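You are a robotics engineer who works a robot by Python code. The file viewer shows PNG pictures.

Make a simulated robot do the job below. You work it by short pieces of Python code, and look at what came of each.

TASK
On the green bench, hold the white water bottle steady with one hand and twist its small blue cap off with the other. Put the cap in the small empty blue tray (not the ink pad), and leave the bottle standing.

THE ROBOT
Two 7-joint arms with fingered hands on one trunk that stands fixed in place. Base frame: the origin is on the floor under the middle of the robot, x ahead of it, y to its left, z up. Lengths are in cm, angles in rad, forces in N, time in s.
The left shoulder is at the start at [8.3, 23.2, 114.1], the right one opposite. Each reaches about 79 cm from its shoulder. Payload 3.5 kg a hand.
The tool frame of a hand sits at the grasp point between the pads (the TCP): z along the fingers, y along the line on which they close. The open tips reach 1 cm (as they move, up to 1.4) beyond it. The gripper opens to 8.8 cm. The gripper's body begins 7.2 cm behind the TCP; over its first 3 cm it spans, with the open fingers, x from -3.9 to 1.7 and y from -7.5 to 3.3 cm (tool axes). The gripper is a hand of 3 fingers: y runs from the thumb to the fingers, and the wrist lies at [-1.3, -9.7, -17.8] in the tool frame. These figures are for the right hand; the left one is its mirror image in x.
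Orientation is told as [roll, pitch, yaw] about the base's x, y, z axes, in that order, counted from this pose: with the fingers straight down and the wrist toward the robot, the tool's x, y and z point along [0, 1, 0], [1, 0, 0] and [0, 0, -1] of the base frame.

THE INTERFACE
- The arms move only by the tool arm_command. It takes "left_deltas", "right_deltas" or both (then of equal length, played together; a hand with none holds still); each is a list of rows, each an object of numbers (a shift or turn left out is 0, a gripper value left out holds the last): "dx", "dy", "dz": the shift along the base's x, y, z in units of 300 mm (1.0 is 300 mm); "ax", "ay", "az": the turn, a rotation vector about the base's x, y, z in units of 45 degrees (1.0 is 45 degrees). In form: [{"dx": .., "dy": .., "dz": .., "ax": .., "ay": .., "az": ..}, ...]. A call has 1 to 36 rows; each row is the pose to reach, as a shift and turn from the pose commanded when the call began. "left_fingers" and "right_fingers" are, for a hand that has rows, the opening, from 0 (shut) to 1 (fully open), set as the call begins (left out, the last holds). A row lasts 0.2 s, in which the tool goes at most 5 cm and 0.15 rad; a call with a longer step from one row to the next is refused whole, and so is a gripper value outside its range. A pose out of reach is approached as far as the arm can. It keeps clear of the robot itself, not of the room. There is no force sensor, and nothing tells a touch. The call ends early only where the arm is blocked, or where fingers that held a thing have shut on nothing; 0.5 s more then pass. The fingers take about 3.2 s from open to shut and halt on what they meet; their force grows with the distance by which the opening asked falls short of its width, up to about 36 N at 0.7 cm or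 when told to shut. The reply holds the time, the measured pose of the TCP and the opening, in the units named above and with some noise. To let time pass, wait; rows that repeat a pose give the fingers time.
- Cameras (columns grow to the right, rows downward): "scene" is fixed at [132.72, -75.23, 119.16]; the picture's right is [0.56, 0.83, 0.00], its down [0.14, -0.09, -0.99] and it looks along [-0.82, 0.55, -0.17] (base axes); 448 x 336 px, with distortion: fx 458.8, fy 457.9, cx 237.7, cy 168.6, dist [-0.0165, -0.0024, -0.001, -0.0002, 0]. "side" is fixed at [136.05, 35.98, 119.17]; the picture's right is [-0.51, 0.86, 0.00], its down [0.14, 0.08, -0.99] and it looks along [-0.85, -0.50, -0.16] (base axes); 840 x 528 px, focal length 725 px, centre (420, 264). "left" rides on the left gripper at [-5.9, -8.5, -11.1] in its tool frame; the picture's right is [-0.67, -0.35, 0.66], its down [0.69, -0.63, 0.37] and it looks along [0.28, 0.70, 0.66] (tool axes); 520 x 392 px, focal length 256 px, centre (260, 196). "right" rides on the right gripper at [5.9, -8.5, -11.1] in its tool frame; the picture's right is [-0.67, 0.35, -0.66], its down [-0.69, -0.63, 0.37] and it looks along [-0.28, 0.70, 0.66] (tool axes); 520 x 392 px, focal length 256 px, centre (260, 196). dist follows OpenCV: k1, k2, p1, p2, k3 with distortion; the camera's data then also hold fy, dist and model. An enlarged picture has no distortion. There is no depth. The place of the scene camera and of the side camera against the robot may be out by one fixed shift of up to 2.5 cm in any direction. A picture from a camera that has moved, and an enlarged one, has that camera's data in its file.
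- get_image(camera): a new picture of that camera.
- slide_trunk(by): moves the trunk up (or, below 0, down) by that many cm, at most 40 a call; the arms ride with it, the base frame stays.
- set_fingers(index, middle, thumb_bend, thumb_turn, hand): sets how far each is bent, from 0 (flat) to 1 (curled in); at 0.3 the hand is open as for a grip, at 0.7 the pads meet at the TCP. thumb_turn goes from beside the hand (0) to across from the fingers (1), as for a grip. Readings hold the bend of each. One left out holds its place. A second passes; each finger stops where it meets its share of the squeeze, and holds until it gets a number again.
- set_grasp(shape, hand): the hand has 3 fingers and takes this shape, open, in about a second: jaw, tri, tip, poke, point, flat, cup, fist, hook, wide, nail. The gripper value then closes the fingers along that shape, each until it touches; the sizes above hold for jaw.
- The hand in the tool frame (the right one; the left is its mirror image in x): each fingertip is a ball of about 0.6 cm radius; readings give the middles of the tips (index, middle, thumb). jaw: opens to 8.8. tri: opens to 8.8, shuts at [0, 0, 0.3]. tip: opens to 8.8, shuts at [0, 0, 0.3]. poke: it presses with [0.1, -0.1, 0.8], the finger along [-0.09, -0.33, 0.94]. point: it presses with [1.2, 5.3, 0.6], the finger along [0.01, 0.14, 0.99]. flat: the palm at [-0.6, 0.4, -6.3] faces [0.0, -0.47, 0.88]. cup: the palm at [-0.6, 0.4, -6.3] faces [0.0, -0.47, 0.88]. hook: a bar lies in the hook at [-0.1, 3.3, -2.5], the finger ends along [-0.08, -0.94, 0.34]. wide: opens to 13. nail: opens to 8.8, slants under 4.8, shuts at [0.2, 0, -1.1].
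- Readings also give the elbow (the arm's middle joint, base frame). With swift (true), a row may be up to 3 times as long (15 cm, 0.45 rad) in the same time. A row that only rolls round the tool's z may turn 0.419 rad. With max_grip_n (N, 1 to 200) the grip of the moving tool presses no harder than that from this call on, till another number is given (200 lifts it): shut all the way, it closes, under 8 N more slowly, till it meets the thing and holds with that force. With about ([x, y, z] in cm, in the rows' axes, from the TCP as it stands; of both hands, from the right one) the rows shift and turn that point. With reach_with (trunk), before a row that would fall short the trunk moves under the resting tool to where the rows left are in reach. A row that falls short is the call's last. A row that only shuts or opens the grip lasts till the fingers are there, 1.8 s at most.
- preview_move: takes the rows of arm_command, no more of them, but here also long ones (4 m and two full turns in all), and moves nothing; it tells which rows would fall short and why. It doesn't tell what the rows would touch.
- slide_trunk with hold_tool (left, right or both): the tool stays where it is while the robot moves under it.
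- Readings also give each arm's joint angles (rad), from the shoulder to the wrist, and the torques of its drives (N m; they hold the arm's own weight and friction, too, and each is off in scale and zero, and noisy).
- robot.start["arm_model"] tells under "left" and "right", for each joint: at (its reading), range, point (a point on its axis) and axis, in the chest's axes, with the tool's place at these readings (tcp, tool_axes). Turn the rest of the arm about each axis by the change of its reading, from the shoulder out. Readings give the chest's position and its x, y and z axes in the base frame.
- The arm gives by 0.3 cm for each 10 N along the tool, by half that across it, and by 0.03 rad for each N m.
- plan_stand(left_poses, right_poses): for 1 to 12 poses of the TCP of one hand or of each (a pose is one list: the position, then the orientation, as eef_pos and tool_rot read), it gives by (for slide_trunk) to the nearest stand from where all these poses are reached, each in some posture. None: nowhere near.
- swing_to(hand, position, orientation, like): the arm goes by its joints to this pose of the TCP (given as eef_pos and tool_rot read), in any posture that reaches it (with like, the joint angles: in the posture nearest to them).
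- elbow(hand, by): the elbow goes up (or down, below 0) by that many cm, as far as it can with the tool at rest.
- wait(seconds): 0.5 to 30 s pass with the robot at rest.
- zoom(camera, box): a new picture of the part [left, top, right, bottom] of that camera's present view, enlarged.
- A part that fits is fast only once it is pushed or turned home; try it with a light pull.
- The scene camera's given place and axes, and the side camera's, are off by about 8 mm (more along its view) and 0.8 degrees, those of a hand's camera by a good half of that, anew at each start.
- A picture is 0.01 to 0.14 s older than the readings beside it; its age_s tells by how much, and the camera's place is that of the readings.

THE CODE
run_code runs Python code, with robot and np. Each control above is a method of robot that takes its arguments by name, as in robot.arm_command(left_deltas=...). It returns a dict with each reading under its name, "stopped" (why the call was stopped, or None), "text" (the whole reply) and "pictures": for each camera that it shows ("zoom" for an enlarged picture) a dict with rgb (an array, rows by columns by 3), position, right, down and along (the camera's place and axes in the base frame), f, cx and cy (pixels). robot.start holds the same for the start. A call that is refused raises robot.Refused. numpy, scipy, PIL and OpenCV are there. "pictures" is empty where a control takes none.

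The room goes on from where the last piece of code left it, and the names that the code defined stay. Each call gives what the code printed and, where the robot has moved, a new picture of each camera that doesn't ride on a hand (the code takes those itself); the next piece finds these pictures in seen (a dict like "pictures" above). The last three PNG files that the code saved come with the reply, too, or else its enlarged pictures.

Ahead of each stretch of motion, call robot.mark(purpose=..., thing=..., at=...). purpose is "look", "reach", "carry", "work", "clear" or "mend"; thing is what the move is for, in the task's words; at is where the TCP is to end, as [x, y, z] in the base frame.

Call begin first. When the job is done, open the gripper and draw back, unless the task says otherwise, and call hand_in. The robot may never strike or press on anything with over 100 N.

Request:
begin()

```text
The code runs in /workdir/runs/start0.
time_s: 0.0
left_eef_pos: [56.97, 4.23, 111.51]
left_tool_rot: [0.002, 0.002, 0.001]
left_finger_gap: 8.76
left_shape: jaw
left_bend: [0.3, 0.3, 0.3, 0.97]
left_fingertips: [[-0.49, 4.91, 0.19], [0.91, 4.97, 0.33], [-0.03, -4.97, 0.17]]
left_joint angles: [1.97, 0.808, -1.246, 1.593, 1.866, -1.812, 1.794]
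left_joint torques: [16.64, 2.18, 8.44, -0.76, -0.4, 0.17, 0.29]
left_elbow: [35.57, 31.3, 124.32]
right_eef_pos: [40.87, -38.49, 108.92]
right_tool_rot: [0.001, 0.001, 0.0]
right_finger_gap: 8.76
right_shape: jaw
right_bend: [0.3, 0.3, 0.3, 0.97]
right_fingertips: [[0.57, 4.87, 0.2], [-0.89, 5.07, 0.3], [0.0, -5.01, 0.06]]
right_joint angles: [0.096, 1.599, 0.627, 2.159, 2.075, -1.796, 1.189]
right_joint torques: [5.01, 10.96, 7.63, -1.88, -0.36, 0.15, -0.09]
right_elbow: [9.62, -53.84, 113.97]
trunk travel left (down, up): [-20.2, 25.2]
chest position: [2.31, -0.17, 112.37]
chest axes: [[0.9852, 0.0, -0.1712], [0.0002, 1.0, 0.0013], [0.1712, -0.0013, 0.9852]]
at 0 s; pictures: scene, side
```

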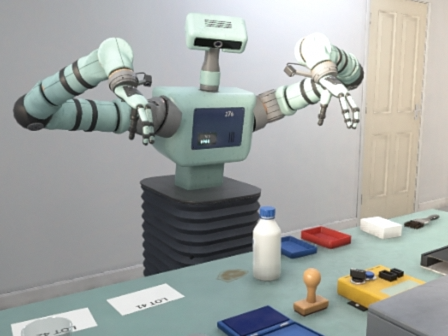

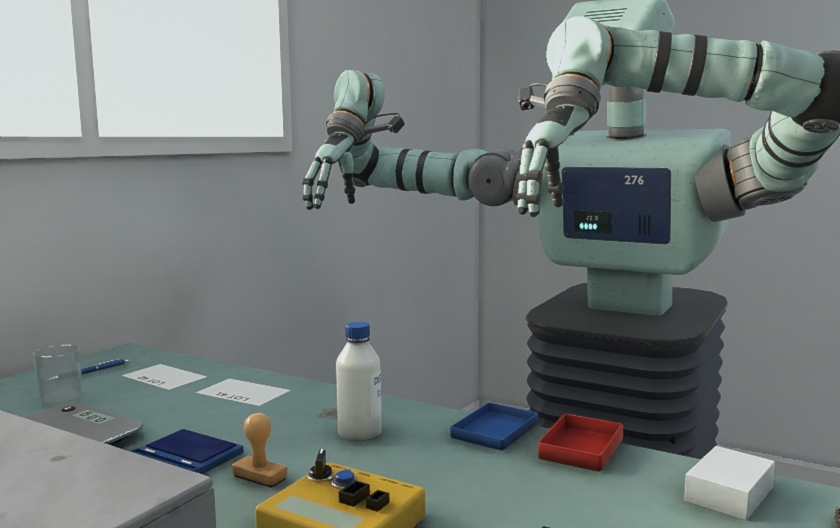

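```python
import json
from PIL import Image
print(robot.start.keys())
for k,v in robot.start['pictures'].items():
    print(k,{a:b for a,b in v.items() if a!='rgb'})
print(robot.start['arm_model'])
z1=robot.zoom(camera='side',box=[300,310,420,450])
z2=robot.zoom(camera='scene',box=[230,195,325,290])
for z in (z1,z2):
    print({a:b for a,b in z['pictures']['zoom'].items() if a!='rgb'}, z['pictures']['zoom']['rgb'].shape)
```

```text
dict_keys(['stopped', 'text', 'time_s', 'left_eef_pos', 'left_tool_rot', 'left_finger_gap', 'left_shape', 'left_bend', 'left_fingertips', 'left_joint angles', 'left_joint torques', 'left_elbow', 'right_eef_pos', 'right_tool_rot', 'right_finger_gap', 'right_shape', 'right_bend', 'right_fingertips', 'right_joint angles', 'right_joint torques', 'right_elbow', 'trunk travel left (down, up)', 'chest position', 'chest axes', 'pictures', 'arm_model'])
scene {'position': array([132.72, -75.23, 119.16]), 'right': array([0.5613, 0.8276, 0.    ]), 'down': array([ 0.1366, -0.0927, -0.9863]), 'along': array([-0.8162,  0.5536, -0.1651]), 'f': 458.8, 'cx': 237.7, 'cy': 168.6, 'fy': 457.9, 'dist': array([-0.0165, -0.0024, -0.001 , -0.0002,  0.    ]), 'model': 'radial', 'age_s': 0.047}
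right {'position': array([ 32.58, -32.65, 120.1 ]), 'right': array([ 0.347 , -0.6706,  0.6557]), 'down': array([-0.6287, -0.6851, -0.3679]), 'along': array([ 0.696 , -0.2846, -0.6594]), 'f': 256.1, 'cx': 260.0, 'cy': 196.0, 'age_s': 0.022}
left {'position': array([ 48.57,  -1.73, 122.62]), 'right': array([-0.3499, -0.6688, -0.6559]), 'down': array([-0.6291,  0.6865, -0.3644]), 'along': array([ 0.6941,  0.2851, -0.661 ]), 'f': 256.1, 'cx': 260.0, 'cy': 196.0, 'age_s': 0.031}
side {'position': array([136.05,  35.98, 119.17]), 'right': array([-0.5097,  0.8604,  0.    ]), 'down': array([ 0.1392,  0.0824, -0.9868]), 'along': array([-0.849 , -0.503 , -0.1617]), 'f': 725.3, 'cx': 420.0, 'cy': 264.0, 'age_s': 0.072}
{'left': {'at': [1.9703, 0.80809, -1.24651, 1.59331, 1.86663, -1.81078, 1.79385], 'range': [[-1.15192, 2.96706], [-0.40143, 2.56563], [-2.56563, 2.56563], [0.03491, 2.51327], [-2.86234, 2.86234], [-2.86234, 2.86234], [-3.00197, 3.00197]], 'point': [[3.64, 17.45, 0.05], [5.47, 23.37, 2.7], [12.73, 26.67, 6.94], [30.54, 31.67, 17.46], [35.46, 24.07, 20.65], [40.93, 5.82, 24.51], [44.96, 5.82, 20.76]], 'axis': [[0.0007, -0.9557, -0.2943], [-0.3917, -0.2711, 0.8793], [-0.8036, -0.3648, -0.4704], [0.5141, -0.0269, -0.8573], [-0.2819, 0.9387, -0.1984], [-0.9418, 0.1916, -0.2763], [-0.731, 0.0014, 0.6824]], 'slides': [False, False, False, False, False, False, False], 'tcp': [53.55, 4.53, 8.67], 'tool_axes': [[0.0005, 1.0, -0.0015], [0.9849, -0.0002, 0.1732], [0.1732, -0.0015, -0.9849]]}, 'right': {'at': [0.09582, 1.5989, 0.62657, 2.1588, 2.07572, -1.79525, 1.1877], 'range': [[-1.15192, 2.96706], [-0.40143, 2.56563], [-2.56563, 2.56563], [0.03491, 2.51327], [-2.86234, 2.86234], [-2.86234, 2.86234], [-3.00197, 3.00197]], 'point': [[3.64, -17.16, 0.1], [3.83, -23.89, 0.12], [4.06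, -32.92, 0.39], [6.76, -53.87, 2.95], [13.6, -50.84, 8.95], [25.46, -39.43, 19.29], [29.49, -39.44, 15.54]], 'axis': [[-0.0011, -0.955, 0.2967], [-0.9951, -0.0282, -0.0945], [0.0254, -0.9992, 0.0307], [-0.6607, 0.0063, 0.7506], [0.6101, 0.587, 0.5321], [0.9134, -0.3225, 0.2485], [0.7322, -0.0019, -0.6811]], 'slides': [False, False, False, False, False, False, False], 'tcp': [38.11, -38.2, 3.47], 'tool_axes': [[-0.0004, 1.0, -0.0032], [0.9846, 0.0009, 0.1749], [0.1749, -0.0031, -0.9846]]}}
{'position': array([136.05,  35.98, 119.17]), 'right': array([-0.5097,  0.8604,  0.    ]), 'down': array([ 0.1392,  0.0824, -0.9868]), 'along': array([-0.849 , -0.503 , -0.1617]), 'f': 2735.5, 'cx': 646.3, 'cy': -173.5, 'age_s': 0.072} (528, 840, 3)
{'position': array([132.72, -75.23, 119.16]), 'right': array([0.5613, 0.8276, 0.    ]), 'down': array([ 0.1366, -0.0927, -0.9863]), 'along': array([-0.8162,  0.5536, -0.1651]), 'f': 1598.4, 'cx': 84.9, 'cy': -92.3, 'age_s': 0.047} (333, 448, 3)
at 0 s; pictures: 002_zoom.png, 003_zoom.png
```

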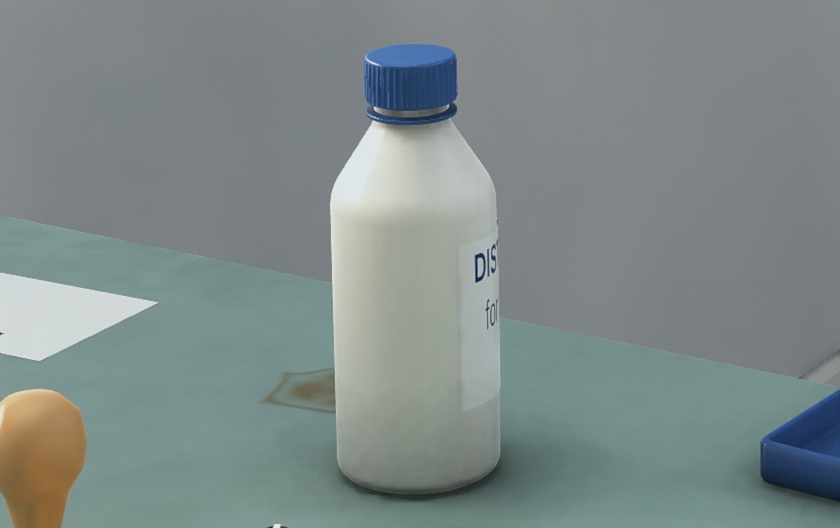

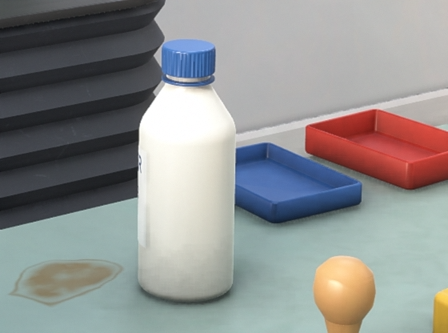

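```python
def ray(c,u,v):
    fy=c.get('fy',c['f'])
    x=(u-c['cx'])/c['f']; y=(v-c['cy'])/fy
    if 'dist' in c and c.get('dist') is not None:
        import cv2
        K=np.array([[c['f'],0,c['cx']],[0,fy,c['cy']],[0,0,1]])
        x,y=cv2.undistortPoints(np.array([[[u,v]]],float),K,np.array(c['dist'],float))[0,0]
    d=np.array(c['along'])+x*np.array(c['right'])+y*np.array(c['down'])
    return np.array(c['position'],float),d/np.linalg.norm(d)
def tri(*rs):
    A=np.zeros((3,3));b=np.zeros(3)
    for p,d in rs:
        M=np.eye(3)-np.outer(d,d);A+=M;b+=M@p
    x=np.linalg.solve(A,b)
    return x,[float(np.linalg.norm(np.cross(x-p,d))) for p,d in rs]
def proj(c,P):
    q=np.array(P,float)-c['position']
    z=q@c['along']
    return np.array([c['cx']+c['f']*(q@c['right'])/z, c['cy']+c.get('fy',c['f'])*(q@c['down'])/z])
def onz(r,z):
    p,d=r; return p+d*(z-p[2])/d[2]
np.set_printoptions(precision=3,suppress=True)
A=z1['pictures']['zoom'];B=z2['pictures']['zoom']
print('captop',tri(ray(A,410.5,55),ray(B,188.5,46)))
print('ring',tri(ray(A,411.5,112),ray(B,188.5,79)))
print('base',tri(ray(A,418.5,465),ray(B,186,285)))
for n in ('left','right'):
    r=robot.get_image(camera=n)
    Image.fromarray(r['pictures'][n]['rgb']).resize((1040,784)).save(f'{n}.png')
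z3=robot.zoom(camera='side',box=[440,380,640,480])
Image.fromarray(z3['pictures']['zoom']['rgb']).save('z3.png')
```

```text
captop (array([ 60.127, -18.625,  95.649]), [0.15329424453257395, 0.15329424453256535])
ring (array([ 60.14 , -18.606,  93.617]), [0.13518088412376134, 0.1351808841237906])
base (array([ 60.071, -18.561,  80.613]), [0.06814637999214009, 0.06814637999214865])
at 0 s; pictures: left.png, right.png, z3.png
```

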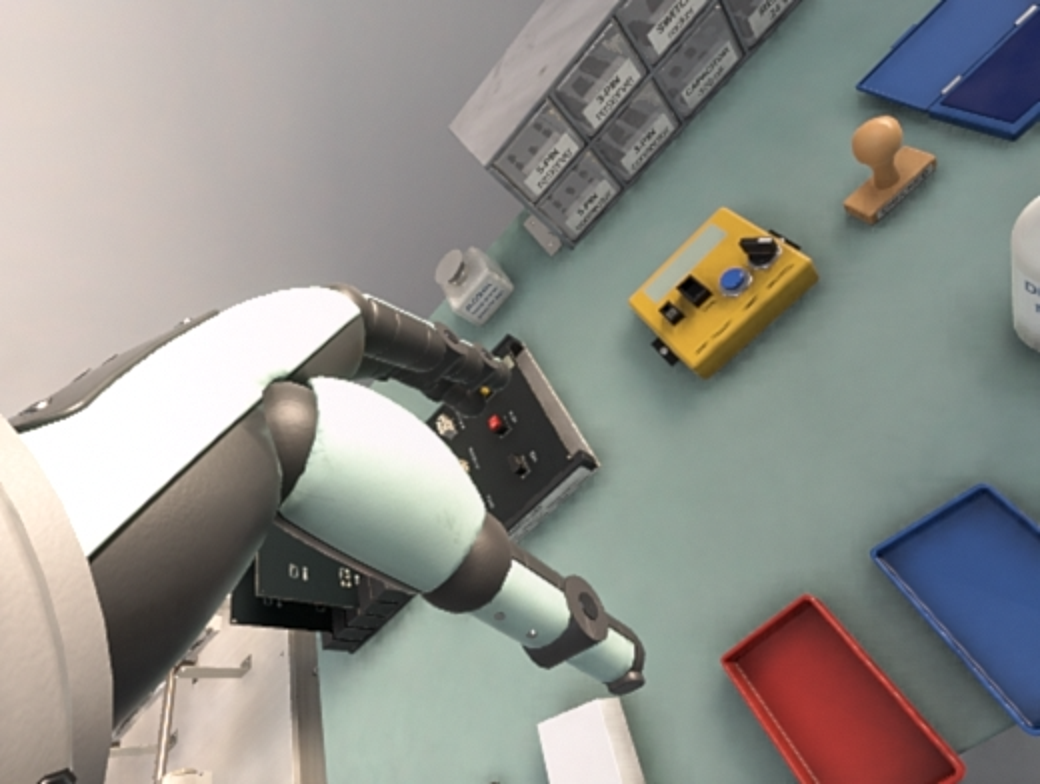

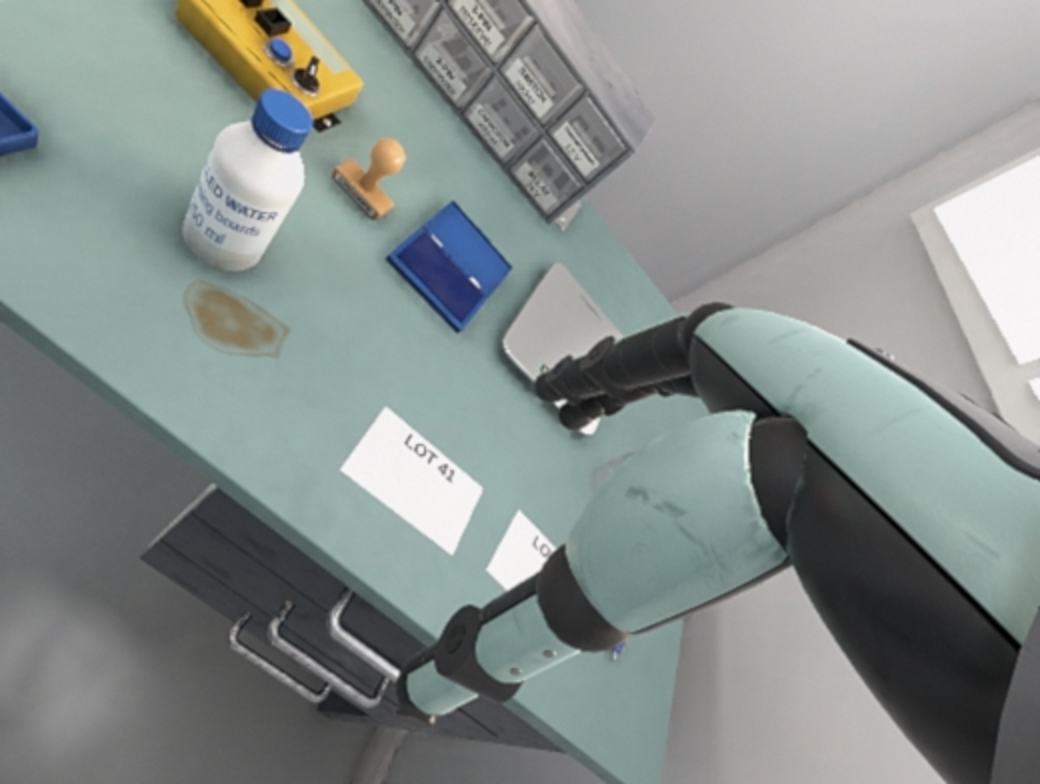

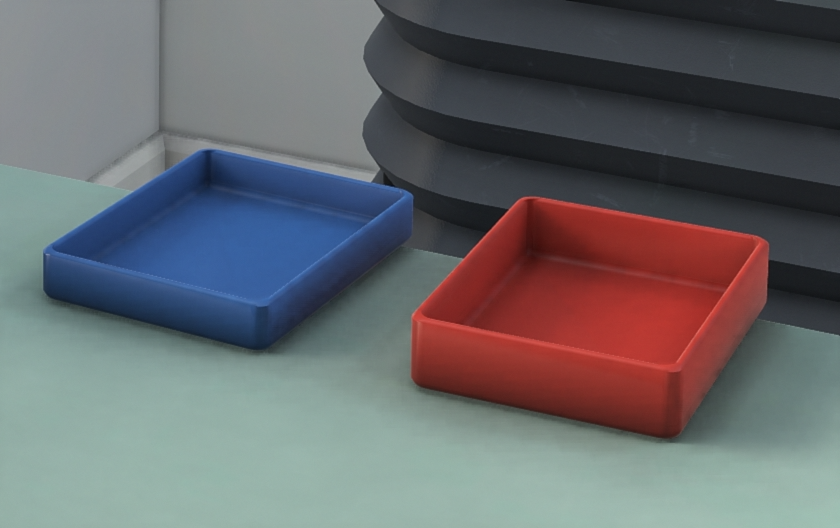

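```python
from scipy.spatial.transform import Rotation as Rot
R0=np.array([[0,1,0],[1,0,0],[0,0,-1]],float).T
def Rof(rpy): return Rot.from_euler('xyz',rpy).as_matrix()@R0
def rpyof(R): return Rot.from_matrix(R@R0.T).as_euler('xyz')
S=robot.start
def tips(r,h):
    R=Rof(r[h+'_tool_rot']); return np.array(r[h+'_eef_pos'])+np.array(r[h+'_fingertips'])@R.T
from PIL import ImageDraw
def annot(c,pts,col='red',s=1):
    im=Image.fromarray(c['rgb']); 
    if s!=1: im=im.resize((im.width*s,im.height*s),Image.LANCZOS)
    d=ImageDraw.Draw(im)
    for P in pts:
        u,v=proj(c,P)*s; d.line([u-4,v,u+4,v],fill=col); d.line([u,v-4,u,v+4],fill=col)
    return im
Z={}
ims=[]
for cam,w in (('side',45),('scene',30)):
    for h in ('left','right'):
        T=tips(S,h); u,v=proj(S['pictures'][cam],T.mean(0))
        z=robot.zoom(camera=cam,box=[int(u-w*1.4),int(v-w),int(u+w*1.4),int(v+w)])['pictures']['zoom']
        Z[cam,h]=z; ims.append(annot(z,T)); print(cam,h,[proj(z,t) for t in T],z['rgb'].shape)
def cat(ims):
    W=sum(i.width for i in ims);H=max(i.height for i in ims)
    o=Image.new('RGB',(W,H));x=0
    for i in ims:o.paste(i,(x,0));x+=i.width
    return o
ims[0].save('a.png');ims[1].save('b.png');cat([i.resize((i.width*2,i.height*2),Image.LANCZOS) for i in ims[2:]]).save('c.png')
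```

```text
side left [array([324.886, 275.225]), array([392.497, 286.515]), array([536.307, 234.459])] (528, 840, 3)
side right [array([366.03 , 279.373]), array([319.499, 281.198]), array([566.806, 246.998])] (528, 840, 3)
scene left [array([275.706, 174.024]), array([299.343, 175.933]), array([116.959, 159.03 ])] (333, 448, 3)
scene right [array([275.08 , 176.477]), array([241.314, 182.056]), array([165.716, 151.696])] (333, 448, 3)
at 0 s; pictures: a.png, b.png, c.png
```

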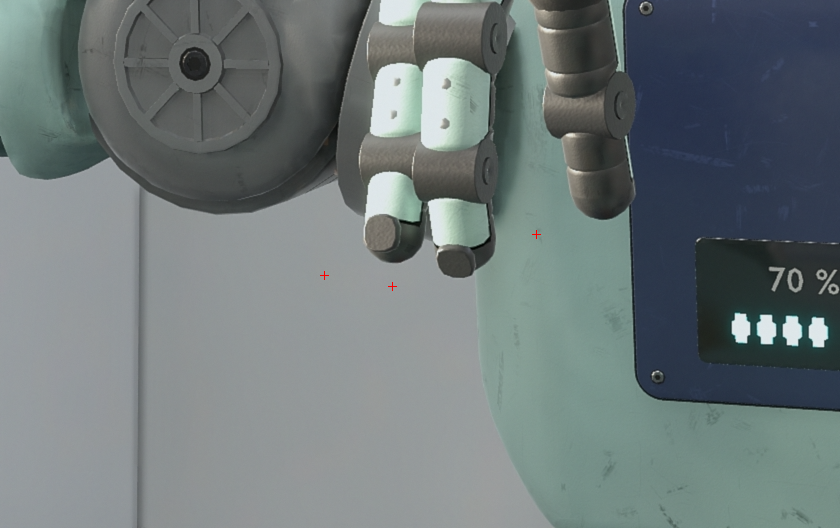

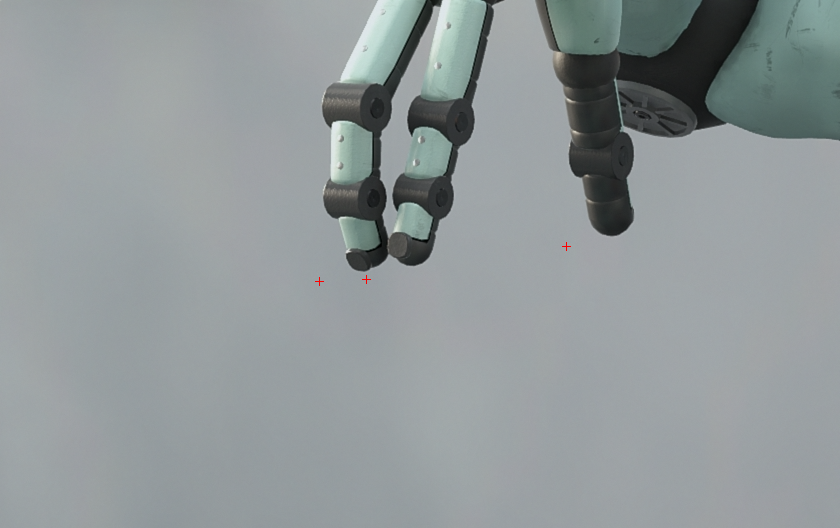

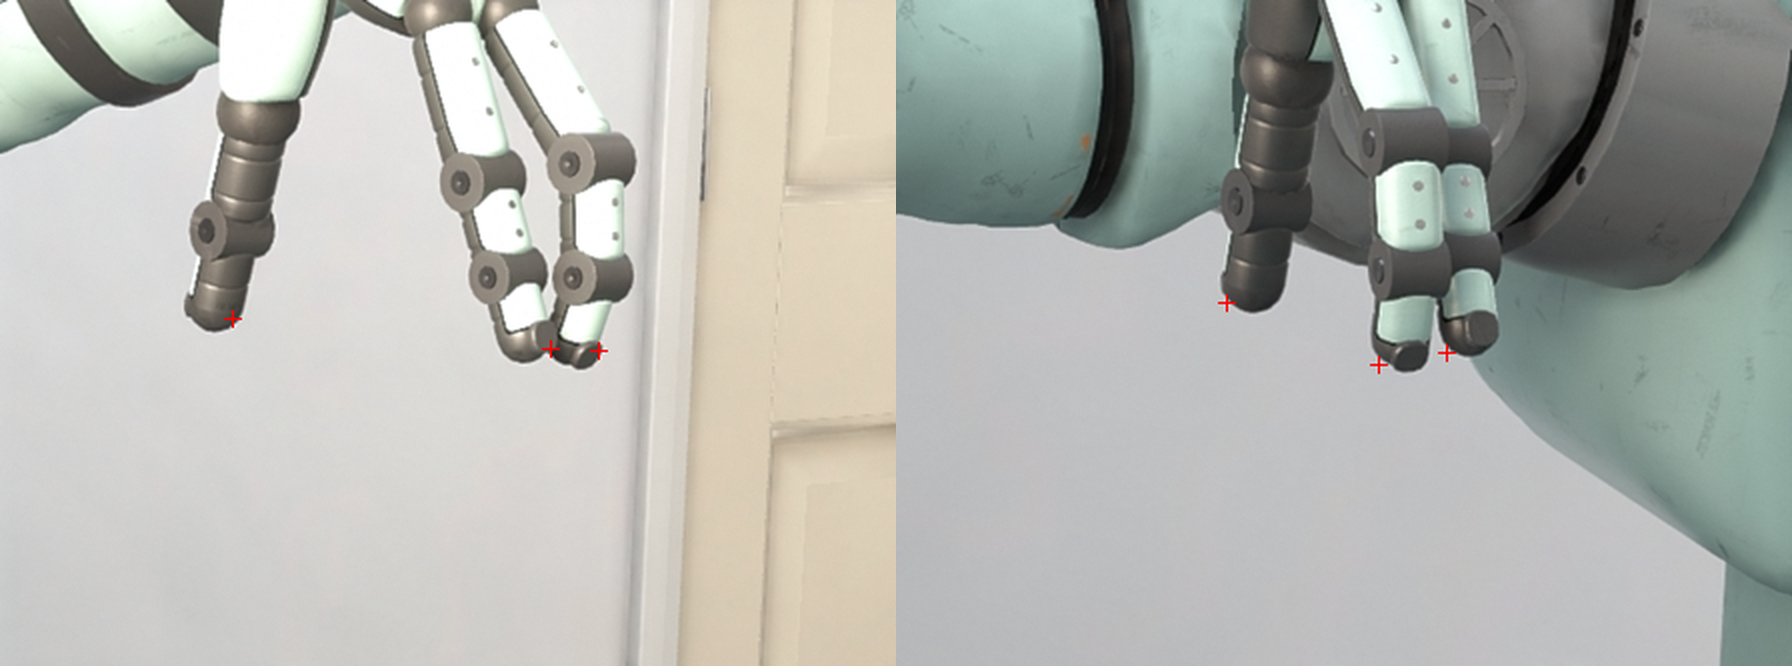

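```python
def zm(cam,box): return robot.zoom(camera=cam,box=box)['pictures']['zoom']
zr=zm('right',[60,25,220,145]); Image.fromarray(zr['rgb']).resize((1040,784),Image.LANCZOS).save('a.png')
zl=zm('left',[340,235,520,392]); Image.fromarray(zl['rgb']).resize((1040,784),Image.LANCZOS).save('b.png')
zs=zm('scene',[270,210,370,285]); im=Image.fromarray(zs['rgb']);im.resize((im.width*2,im.height*2),Image.LANCZOS).save('c.png')
print(zr['rgb'].shape,zl['rgb'].shape,zs['rgb'].shape)
```

```text
(392, 520, 3) (392, 520, 3) (333, 448, 3)
at 0 s; pictures: a.png, b.png, c.png
```

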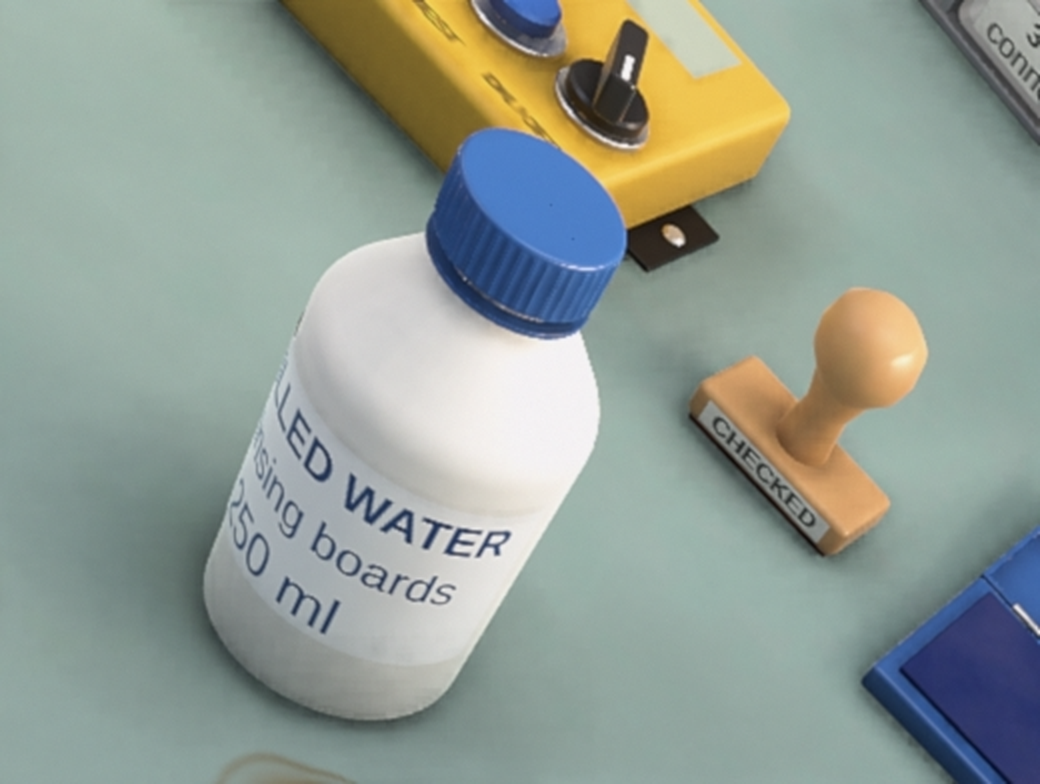

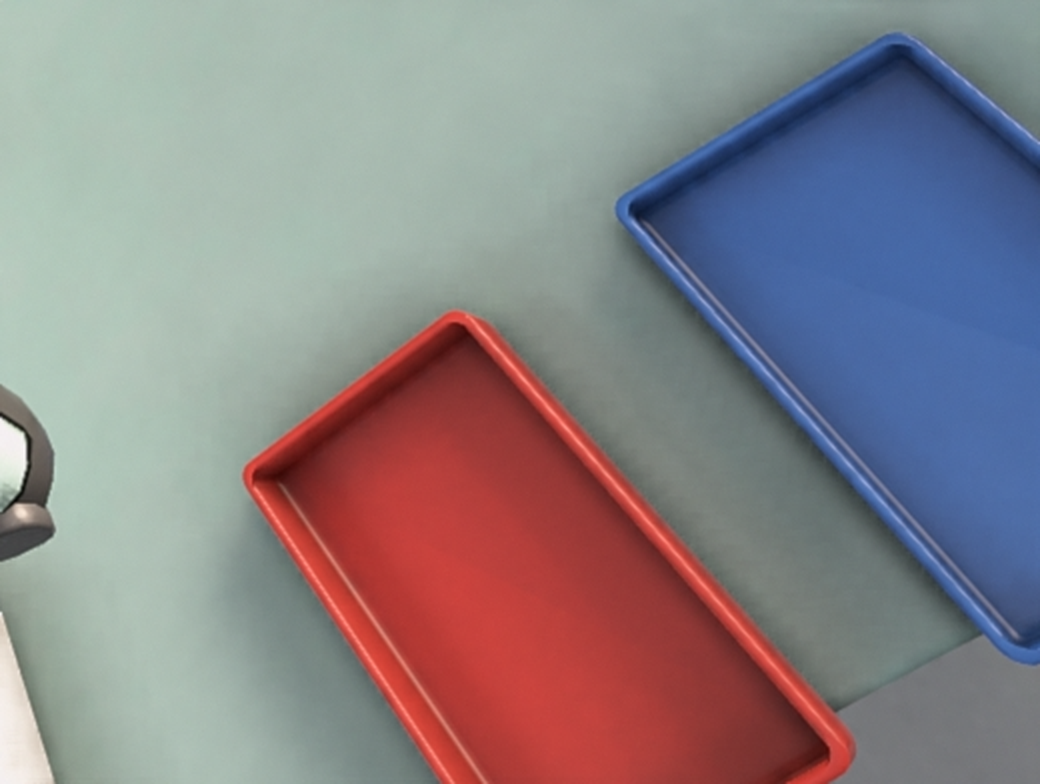

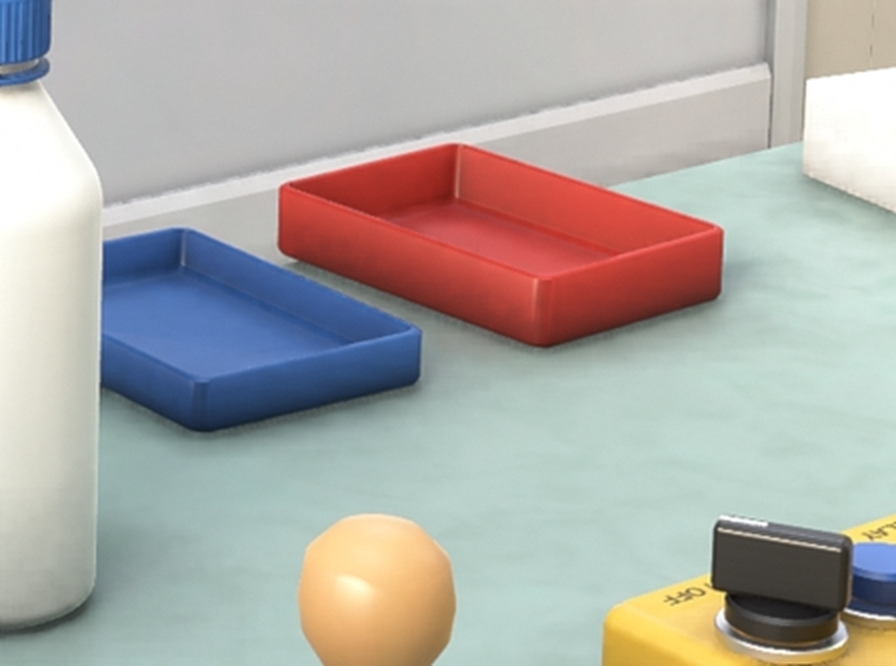

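```python
from scipy.optimize import least_squares
C3=z3['pictures']['zoom']; L0=S['pictures']['left']; Rr0=S['pictures']['right']
known={}
for h in ('left','right'):
    for i,t in enumerate(tips(S,h)): known[h+str(i)]=t
obs=[]
def add(n,cam,c,u,v,s=1,R=None,sig=0.1): obs.append((n,cam,c,u/s,v/s,R,sig))
for i,p in enumerate([(398,238),(466,251),(603,192)]): add('left%d'%i,'side',Z['side','left'],*p)
for i,p in enumerate([(412,243),(366,247),(611,213)]): add('right%d'%i,'side',Z['side','right'],*p)
for i,p in enumerate([(522,337),(575,343),(213,305)]): add('left%d'%i,'scene',Z['scene','left'],*p,2)
for i,p in enumerate([(1466-896,329),(1401-896,346),(1254-896,286)]): add('right%d'%i,'scene',Z['scene','right'],*p,2)
add('cap','side',A,410.5,55);add('cap','scene',B,188.5,46);add('cap','right',zr,542,198,2)
for n,a,b,c in [('bFR',(47,250),(201,380),(897,38)),('bFL',(264,303),(419,329),(622,208)),('bNL',(410,193),(186,230),(1022,655)),
                ('rFR',(416,317),(542,279),(457,316)),('rFL',(677,369),(720,228),(249,474)),('rNR',(527,199),(282,186),(845,755)),('rNL',(765,238),(457,145),None)]:
    add(n,'side',C3,*a);add(n,'scene',zs,*b,2)
    if c: add(n,'left',zl,*c,2)
add('stamp','scene',zs,377,592,2,sig=.2);add('stamp','side',A,38,437,sig=.2);add('stamp','right',zr,871,347,2,sig=.2);add('stamp','left',L0,878,141,2,sig=.2)
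cams=['side','scene','left','right']
def corr(c,cam,par):
    t,w=par[cam]
    M=np.array([c['right'],c['down'],c['along']]).T
    o=dict(c); o['position']=np.array(c['position'])+M@t+(par['shift'] if cam in('side','scene') else 0)
    M2=M@Rot.from_rotvec(w).as_matrix()
    o['right'],o['down'],o['along']=M2.T
    return o
def BA():
    names=sorted({o[0] for o in obs}-set(known))
    X0=[tri(*[ray(o[2],o[3],o[4]) for o in obs if o[0]==n])[0] for n in names]
    def unpack(x):
        par={c:(x[6*i:6*i+3],x[6*i+3:6*i+6]) for i,c in enumerate(cams)};par['shift']=x[24:27]
        P=dict(known);P.update({n:x[27+3*i:30+3*i] for i,n in enumerate(names)});return par,P
    def f(x):
        par,P=unpack(x);r=[]
        for n,cam,c,u,v,_,sig in obs:
            cc=corr(c,cam,par);d=(P[n]-cc['position'])@cc['along']
            r+=list((proj(cc,P[n])-[u,v])*d/cc['f']/sig)
        for c in cams:
            k=1 if c in('side','scene') else .55
            r+=list(par[c][0]/(np.array([.45,.45,.7])*k))+list(par[c][1]/(0.008*k))
        r+=list(par['shift']/1.0);return np.array(r)
    s=least_squares(f,np.r_[np.zeros(27),np.ravel(X0)])
    par,P=unpack(s.x);cov=np.linalg.inv(s.jac.T@s.jac);sd=np.sqrt(np.diag(cov))
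    print('cost',s.cost,'max',abs(s.fun).max())
    for i,n in enumerate(names):print(n,P[n],sd[27+3*i:30+3*i])
    return par,P
par,P=BA();print(par)
Ac=corr(A,'side',par);Bc=corr(B,'scene',par)
print('ring',tri(ray(Ac,411.5,112),ray(Bc,188.5,79)))
print('base',tri(ray(Ac,418.5,465),ray(Bc,186,285)))
dA=(P['cap']-Ac['position'])@Ac['along'];print('cap dia',93*dA/A['f'],'body',166*(dA+1)/A['f'])
print('bNR',onz(ray(corr(C3,'side',par),208,151),P['bFL'][2]))
print('tray bottom',tri(ray(corr(C3,'side',par),262,349),ray(corr(zs,'scene',par),419/2,382/2)))
```

```text
cost 9.122644132942343 max 1.100090571036161
bFL [56.934 -0.447 81.687] [0.141 0.102 0.109]
bFR [56.595 -7.971 81.666] [0.139 0.099 0.107]
bNL [46.427  0.092 81.662] [0.151 0.103 0.12 ]
cap [ 61.428 -19.386  95.194] [0.137 0.1   0.09 ]
rFL [56.617 12.004 82.276] [0.151 0.116 0.116]
rFR [56.909  4.446 82.263] [0.143 0.105 0.111]
rNL [46.063 11.657 82.294] [0.207 0.13  0.138]
rNR [46.347  4.066 82.26 ] [0.153 0.106 0.122]
stamp [ 77.823 -21.989  86.447] [0.18  0.144 0.157]
{'side': (array([-0.061, -0.088,  0.363]), array([-0.008,  0.002,  0.004])), 'scene': (array([ 0.107,  0.121, -0.723]), array([-0.001,  0.002, -0.002])), 'left': (array([-0.021, -0.019, -0.296]), array([ 0.001,  0.001, -0.   ])), 'right': (array([-0.151, -0.   , -0.084]), array([ 0.   , -0.003, -0.001])), 'shift': array([ 1.048, -1.1  , -0.039])}
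ring (array([ 61.466, -19.375,  93.166]), [0.016874671670671224, 0.01687467167068226])
base (array([ 61.473, -19.358,  80.154]), [0.01835347578595876, 0.01835347578595348])
cap dia 3.2333028064242466 body 5.831955280442943
bNR [46.227 -7.304 81.687]
tray bottom (array([57.023, -0.437, 80.218]), [0.016435135020402444, 0.016435135020399148])
at 0 s; pictures: none, as the robot has not moved
```

```python
BOT=np.array([61.45,-19.37]); TRAY=np.array([51.55,-3.9])
def Rz(a): return Rot.from_rotvec([0,0,a]).as_matrix()
def row(p0,Ra,p,R):
    d=(np.array(p)-p0)/30; w=Rot.from_matrix(R@Ra.T).as_rotvec()/(np.pi/4)
    return dict(dx=float(d[0]),dy=float(d[1]),dz=float(d[2]),ax=float(w[0]),ay=float(w[1]),az=float(w[2]))
cur={h:(np.array(S[h+'_eef_pos']),Rof(S[h+'_tool_rot'])) for h in('left','right')}
def prev(h,poses):
    p0,Ra=cur[h]
    return robot.preview_move(**{h+'_deltas':[row(p0,Ra,p,R) for p,R in poses]})
capP=np.r_[BOT,95.0]
for h in ('right','left'):
    for sg in (1,-1):
        y0=0 if h=='right' else -40
        ys=[y0+sg*a for a in range(0,181,15)]
        r=prev(h,[(capP,Rz(np.radians(a))@R0) for a in ys])
        print(h,ys);print(r['text']);print()
print(r.keys())
```

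```text
right [0, 15, 30, 45, 60, 75, 90, 105, 120, 135, 150, 165, 180]
right hand would fall short: row 10, 11, 12, 13 (row 10: the arm is stretched; short by 0.2 cm and 0.262 rad; no clear posture reaches the last pose from here; it does with the tool turned by [0.0, -0.524, 0.0] rad about the base axes; with reach_with the robot looks for a place from which the rows are in reach)
right fingertips at the last pose, as now bent (base frame): [[56.4, -19.8, 95.0], [56.3, -18.4, 94.9], [66.3, -19.3, 95.1]]

right [0, -15, -30, -45, -60, -75, -90, -105, -120, -135, -150, -165, -180]
right hand would fall short: row 10, 11, 12, 13 (row 10: joint 7 at its end (1 is at the shoulder); short by 0.0 cm and 0.244 rad; no clear posture reaches the last pose from here; it does with the tool turned by [0.0, -0.524, 0.0] rad about the base axes; with reach_with the robot looks for a place from which the rows are in reach)
right fingertips at the last pose, as now bent (base frame): [[56.4, -19.8, 95.0], [56.3, -18.4, 94.9], [66.3, -19.3, 95.1]]

left [-40, -25, -10, 5, 20, 35, 50, 65, 80, 95, 110, 125, 140]
left hand would fall short: row 3, 4, 5, 6, 7, 8, 9, 10, 11, 12, 13 (row 3: the arm would meet the robot's body; short by 0.0 cm and 0.209 rad; no clear posture reaches the last pose from here; with reach_with the robot looks for a place from which the rows are in reach)
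left fingertips at the last pose, as now bent (base frame): [[57.9, -15.7, 94.9], [57.0, -16.7, 94.8], [65.2, -22.5, 95.0]]

left [-40, -55, -70, -85, -100, -115, -130, -145, -160, -175, -190, -205, -220]
left hand would fall short: row 3, 4, 5, 6, 7, 8, 9, 10, 11, 12, 13 (row 3: the arm would meet the robot's body; short by 0.0 cm and 0.314 rad; no clear posture reaches the last pose from here; with reach_with the robot looks for a place from which the rows are in reach)
left fingertips at the last pose, as now bent (base frame): [[57.9, -15.7, 94.9], [57.0, -16.7, 94.8], [65.2, -22.5, 95.0]]

dict_keys(['stopped', 'text', 'left hand would fall short', 'left fingertips at the last pose, as now bent (base frame)', 'pictures'])
at 0 s; pictures: scene, side
```

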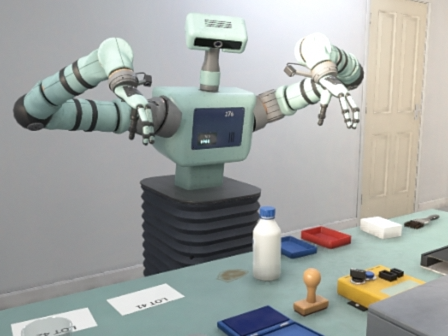

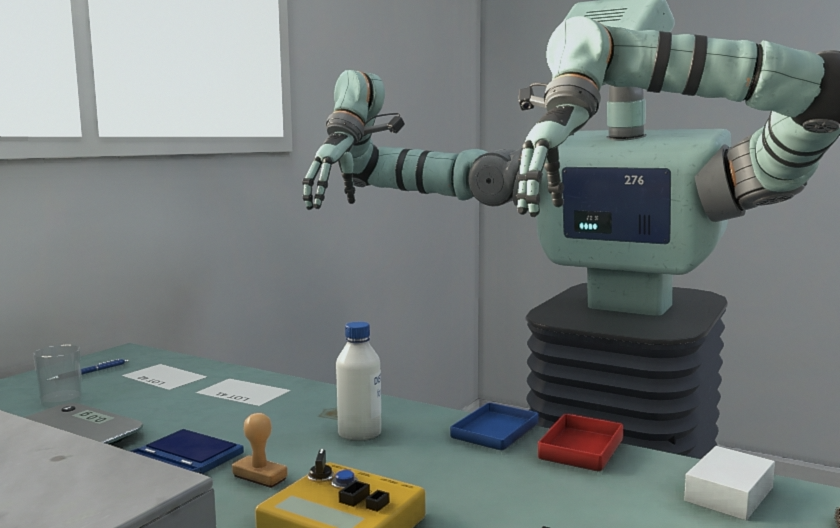

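```python
def Rleft(psi,tilt):
    psi,tilt=np.radians([psi,tilt])
    z=np.array([np.cos(psi)*np.cos(tilt),np.sin(psi)*np.cos(tilt),-np.sin(tilt)])
    y=np.array([-np.sin(psi),np.cos(psi),0]); return np.array([np.cross(y,z),y,z]).T
from scipy.spatial.transform import Slerp
def sl(Ra,Rb,t): return Rot.from_rotvec(t*Rot.from_matrix(Rb@Ra.T).as_rotvec()).as_matrix()@Ra
for psi in (-55,-65,-75,-85):
  for tilt in (10,20,30):
    R=Rleft(psi,tilt); hd=np.array([np.cos(np.radians(psi)),np.sin(np.radians(psi)),0])
    g=np.r_[BOT,86]+0.3*hd; pre=g-R[:,2]*8
    p0,Ra=cur['left']
    poses=[(p0+(pre-p0)*t,sl(Ra,R,t)) for t in np.linspace(0,1,11)[1:]]+[(pre+(g-pre)*t,R) for t in (.5,1,1.2)]
    r=prev('left',poses); print(psi,tilt,round(Rot.from_matrix(R@Ra.T).magnitude(),2),r['text'].split('\n')[0])
```

```text
-55 10 1.51 left hand would fall short: row 12, 13 (row 12: the arm would meet the robot's body; short by 0.4 cm and 0.0 rad; another posture of the arm reaches the last pose; with reach_with the robot looks for a place from which the rows are in reach)
-55 20 1.35 every row is in reach
-55 30 1.2 every row is in reach
-65 10 1.45 every row is in reach
-65 20 1.29 every row is in reach
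-65 30 1.13 every row is in reach
-75 10 1.42 every row is in reach
-75 20 1.25 every row is in reach
-75 30 1.08 every row is in reach
-85 10 1.4 every row is in reach
-85 20 1.23 every row is in reach
-85 30 1.05 every row is in reach
at 0 s; pictures: scene, side
```

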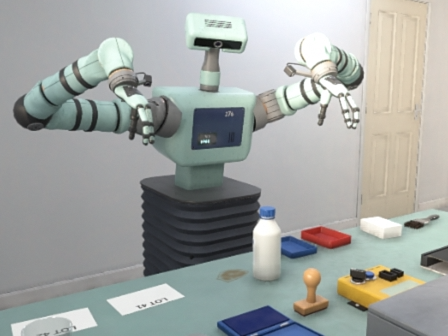

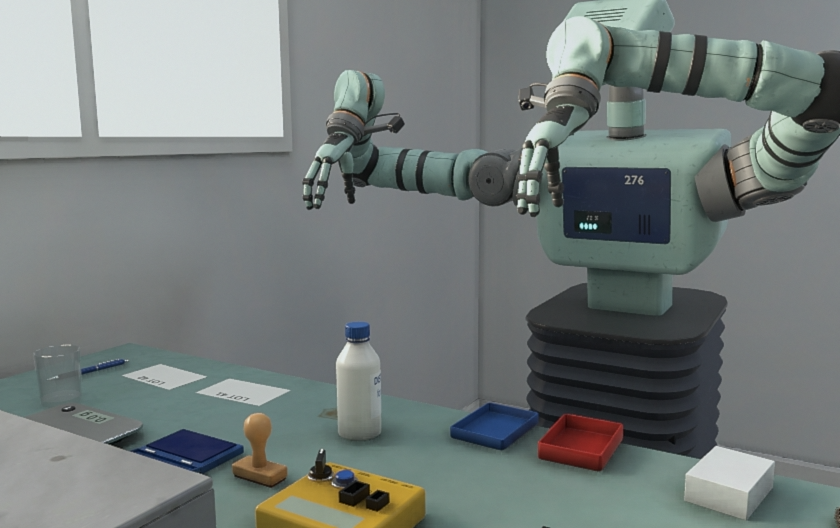

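```python
cur={h:(np.array(S[h+'_eef_pos']),R0.copy()) for h in('left','right')}
def ease(n,a=0.25):
    t=np.linspace(0,1,2001);v=np.minimum(1,np.minimum(t,1-t)/a);s=np.cumsum(v);s/=s[-1]
    return np.interp(np.arange(1,n+1)/n,t,s)
def line(h,p,R,n,a=0.25):
    p0,Ra=cur[h];return [(p0+(np.array(p)-p0)*t,sl(Ra,R,t)) for t in ease(n,a)]
def show(r):
    print('t',r['time_s'],'stopped',r['stopped'],'chest',r['chest position'])
    for h in('left','right'):
        print(h,r[h+'_eef_pos'],r[h+'_tool_rot'],'cmd',cur[h][0],rpyof(cur[h][1]),'gap',r[h+'_finger_gap'],'\n   tips',r[h+'_fingertips'],'bend',r[h+'_bend'],'\n   q',r[h+'_joint angles'],'tau',r[h+'_joint torques'],'elbow',r[h+'_elbow'])
def go(left=None,right=None,**kw):
    global last
    for h,ps in(('left',left),('right',right)):
        if ps: kw[h+'_deltas']=[row(*cur[h],p,R) for p,R in ps]
    r=robot.arm_command(**kw)
    for h,ps in(('left',left),('right',right)):
        if ps: cur[h]=(np.array(ps[-1][0]),ps[-1][1])
    last=r;show(r)
    if r['stopped'] or 'short' in r['text']: print(r['text'])
    return r
RL=Rleft(-70,20); hd=np.array([np.cos(np.radians(-70)),np.sin(np.radians(-70)),0])
gL=np.r_[BOT,86.3]+0.2*hd; preL=gL-RL[:,2]*7.5
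Ry=lambda a:Rz(np.radians(a))@R0
pl=line('left',preL,RL,20); pr=line('right',np.r_[BOT,101],Ry(-115),20)
t1=prev('left',pl+[(gL,RL)])['text'];t2=prev('right',pr+[(capP,Ry(a)) for a in list(range(-115,116,23))+[120,125]])['text']
print(t1);print(t2)
if t1.startswith('every') and prev('right',pr+[(capP,Ry(a)) for a in range(-115,116,23)])['text'].startswith('every'):
    robot.mark(purpose='reach',thing='white water bottle and its blue cap',at=[float(x) for x in gL])
    r=go(pl,pr,right_fingers=0.65)
    print(r['pictures'].keys())
    H={n:robot.get_image(camera=n)['pictures'][n] for n in('left','right')}
    for n in H: annot(H[n],[P['cap'],np.r_[BOT,80.15]]+list(tips(r,n)),s=2).save(n+'.png')
```

```text
every row is in reach
left fingertips at the last pose, as now bent (base frame): [[66.2, -18.1, 86.8], [66.1, -17.7, 85.5], [56.8, -21.2, 86.4]]
right hand would fall short: row 17, 18, 19, 20, 21, 33 (row 17: joint 5, 7 at its end (1 is at the shoulder); short by 0.8 cm and 0.052 rad; the last pose is in reach with the trunk moved by -5.0 cm; with reach_with the robot looks for a place from which the rows are in reach)
right fingertips at the last pose, as now bent (base frame): [[58.1, -15.5, 95.0], [59.2, -14.7, 94.9], [64.2, -23.4, 95.1]]
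at 0 s; pictures: scene, side
```

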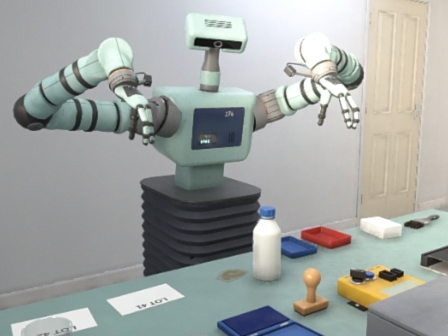

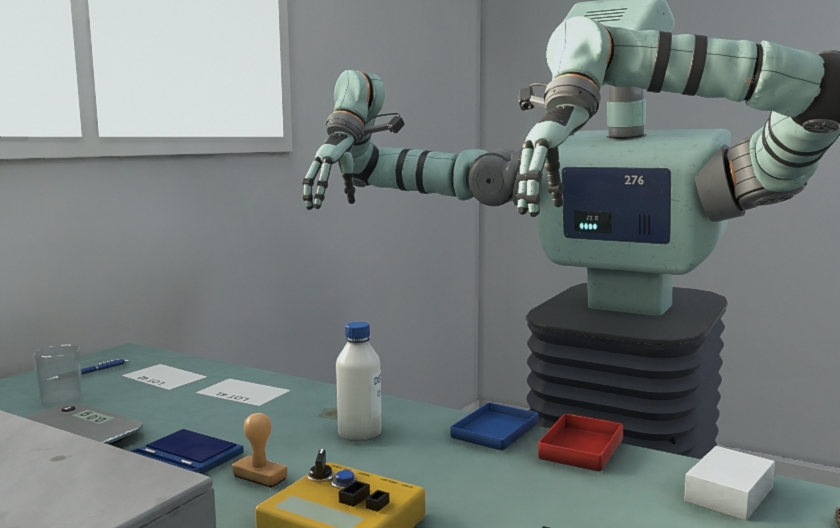

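```python
for y0 in (-90,-100,-105,-110):
    pr=line('right',np.r_[BOT,100],Ry(y0),20)
    print(y0,prev('right',pr+[(capP,Ry(a)) for a in np.linspace(y0,115,16)])['text'].split('\n')[0])
```

```text
-90 every row is in reach
-100 every row is in reach
-105 every row is in reach
-110 right hand would fall short: row 18, 19, 20, 21 (row 18: joint 5, 7 at its end (1 is at the shoulder); short by 0.7 cm and 0.052 rad; another posture of the arm reaches the last pose; with reach_with the robot looks for a place from which the rows are in reach)
at 0 s; pictures: scene, side
```

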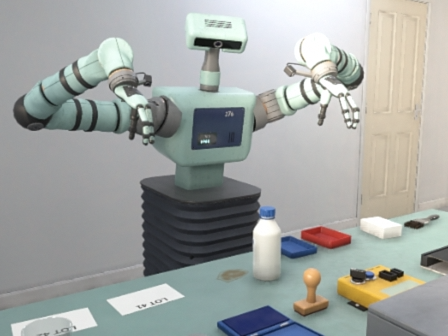

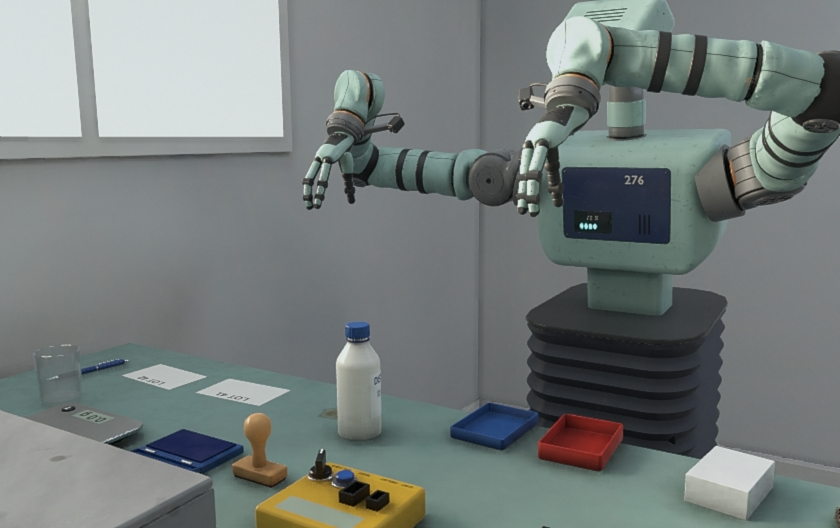

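```python
pl=line('left',preL,RL,18); pr=line('right',np.r_[BOT,100],Ry(-98),18)
robot.mark(purpose='reach',thing='white water bottle and its blue cap',at=[float(x) for x in preL])
r=go(pl,pr,right_fingers=0.65)
H={n:robot.get_image(camera=n)['pictures'][n] for n in('left','right')}
for n in H: annot(H[n],[P['cap'],np.r_[BOT,80.15]]+list(tips(r,n)),s=2).save(n+'.png')
```

```text
t 5.1 stopped None chest [2.6, -0.16, 112.39]
left [58.93, -12.86, 89.01] [-1.222, 0.001, 0.351] cmd [ 59.108 -12.935  88.865] [-1.222  0.     0.349] gap 8.77 
   tips [[-0.49, 4.91, 0.19], [0.91, 4.97, 0.33], [-0.03, -4.97, 0.17]] bend [0.3, 0.3, 0.3, 0.97] 
   q [0.96, 0.265, -0.935, 1.506, 0.037, -0.857, 2.594] tau [14.85, -1.43, 6.6, 4.01, -0.43, 0.31, 0.22] elbow [30.31, 25.45, 92.22]
right [61.28, -19.32, 100.09] [-0.008, -0.005, -1.706] cmd [ 61.45 -19.37 100.  ] [ 0.    0.   -1.71] gap 5.76 
   tips [[0.51, 3.44, 0.38], [-0.88, 3.46, 0.34], [0.04, -3.51, 0.38]] bend [0.44, 0.44, 0.44, 1.0] 
   q [2.147, 0.511, -2.194, 0.962, 2.683, -2.08, 3.021] tau [16.74, 5.38, 4.33, -4.0, -0.51, -0.23, -0.09] elbow [36.35, -22.48, 125.07]
at 5 s; pictures: scene, side, left.png, right.png
```

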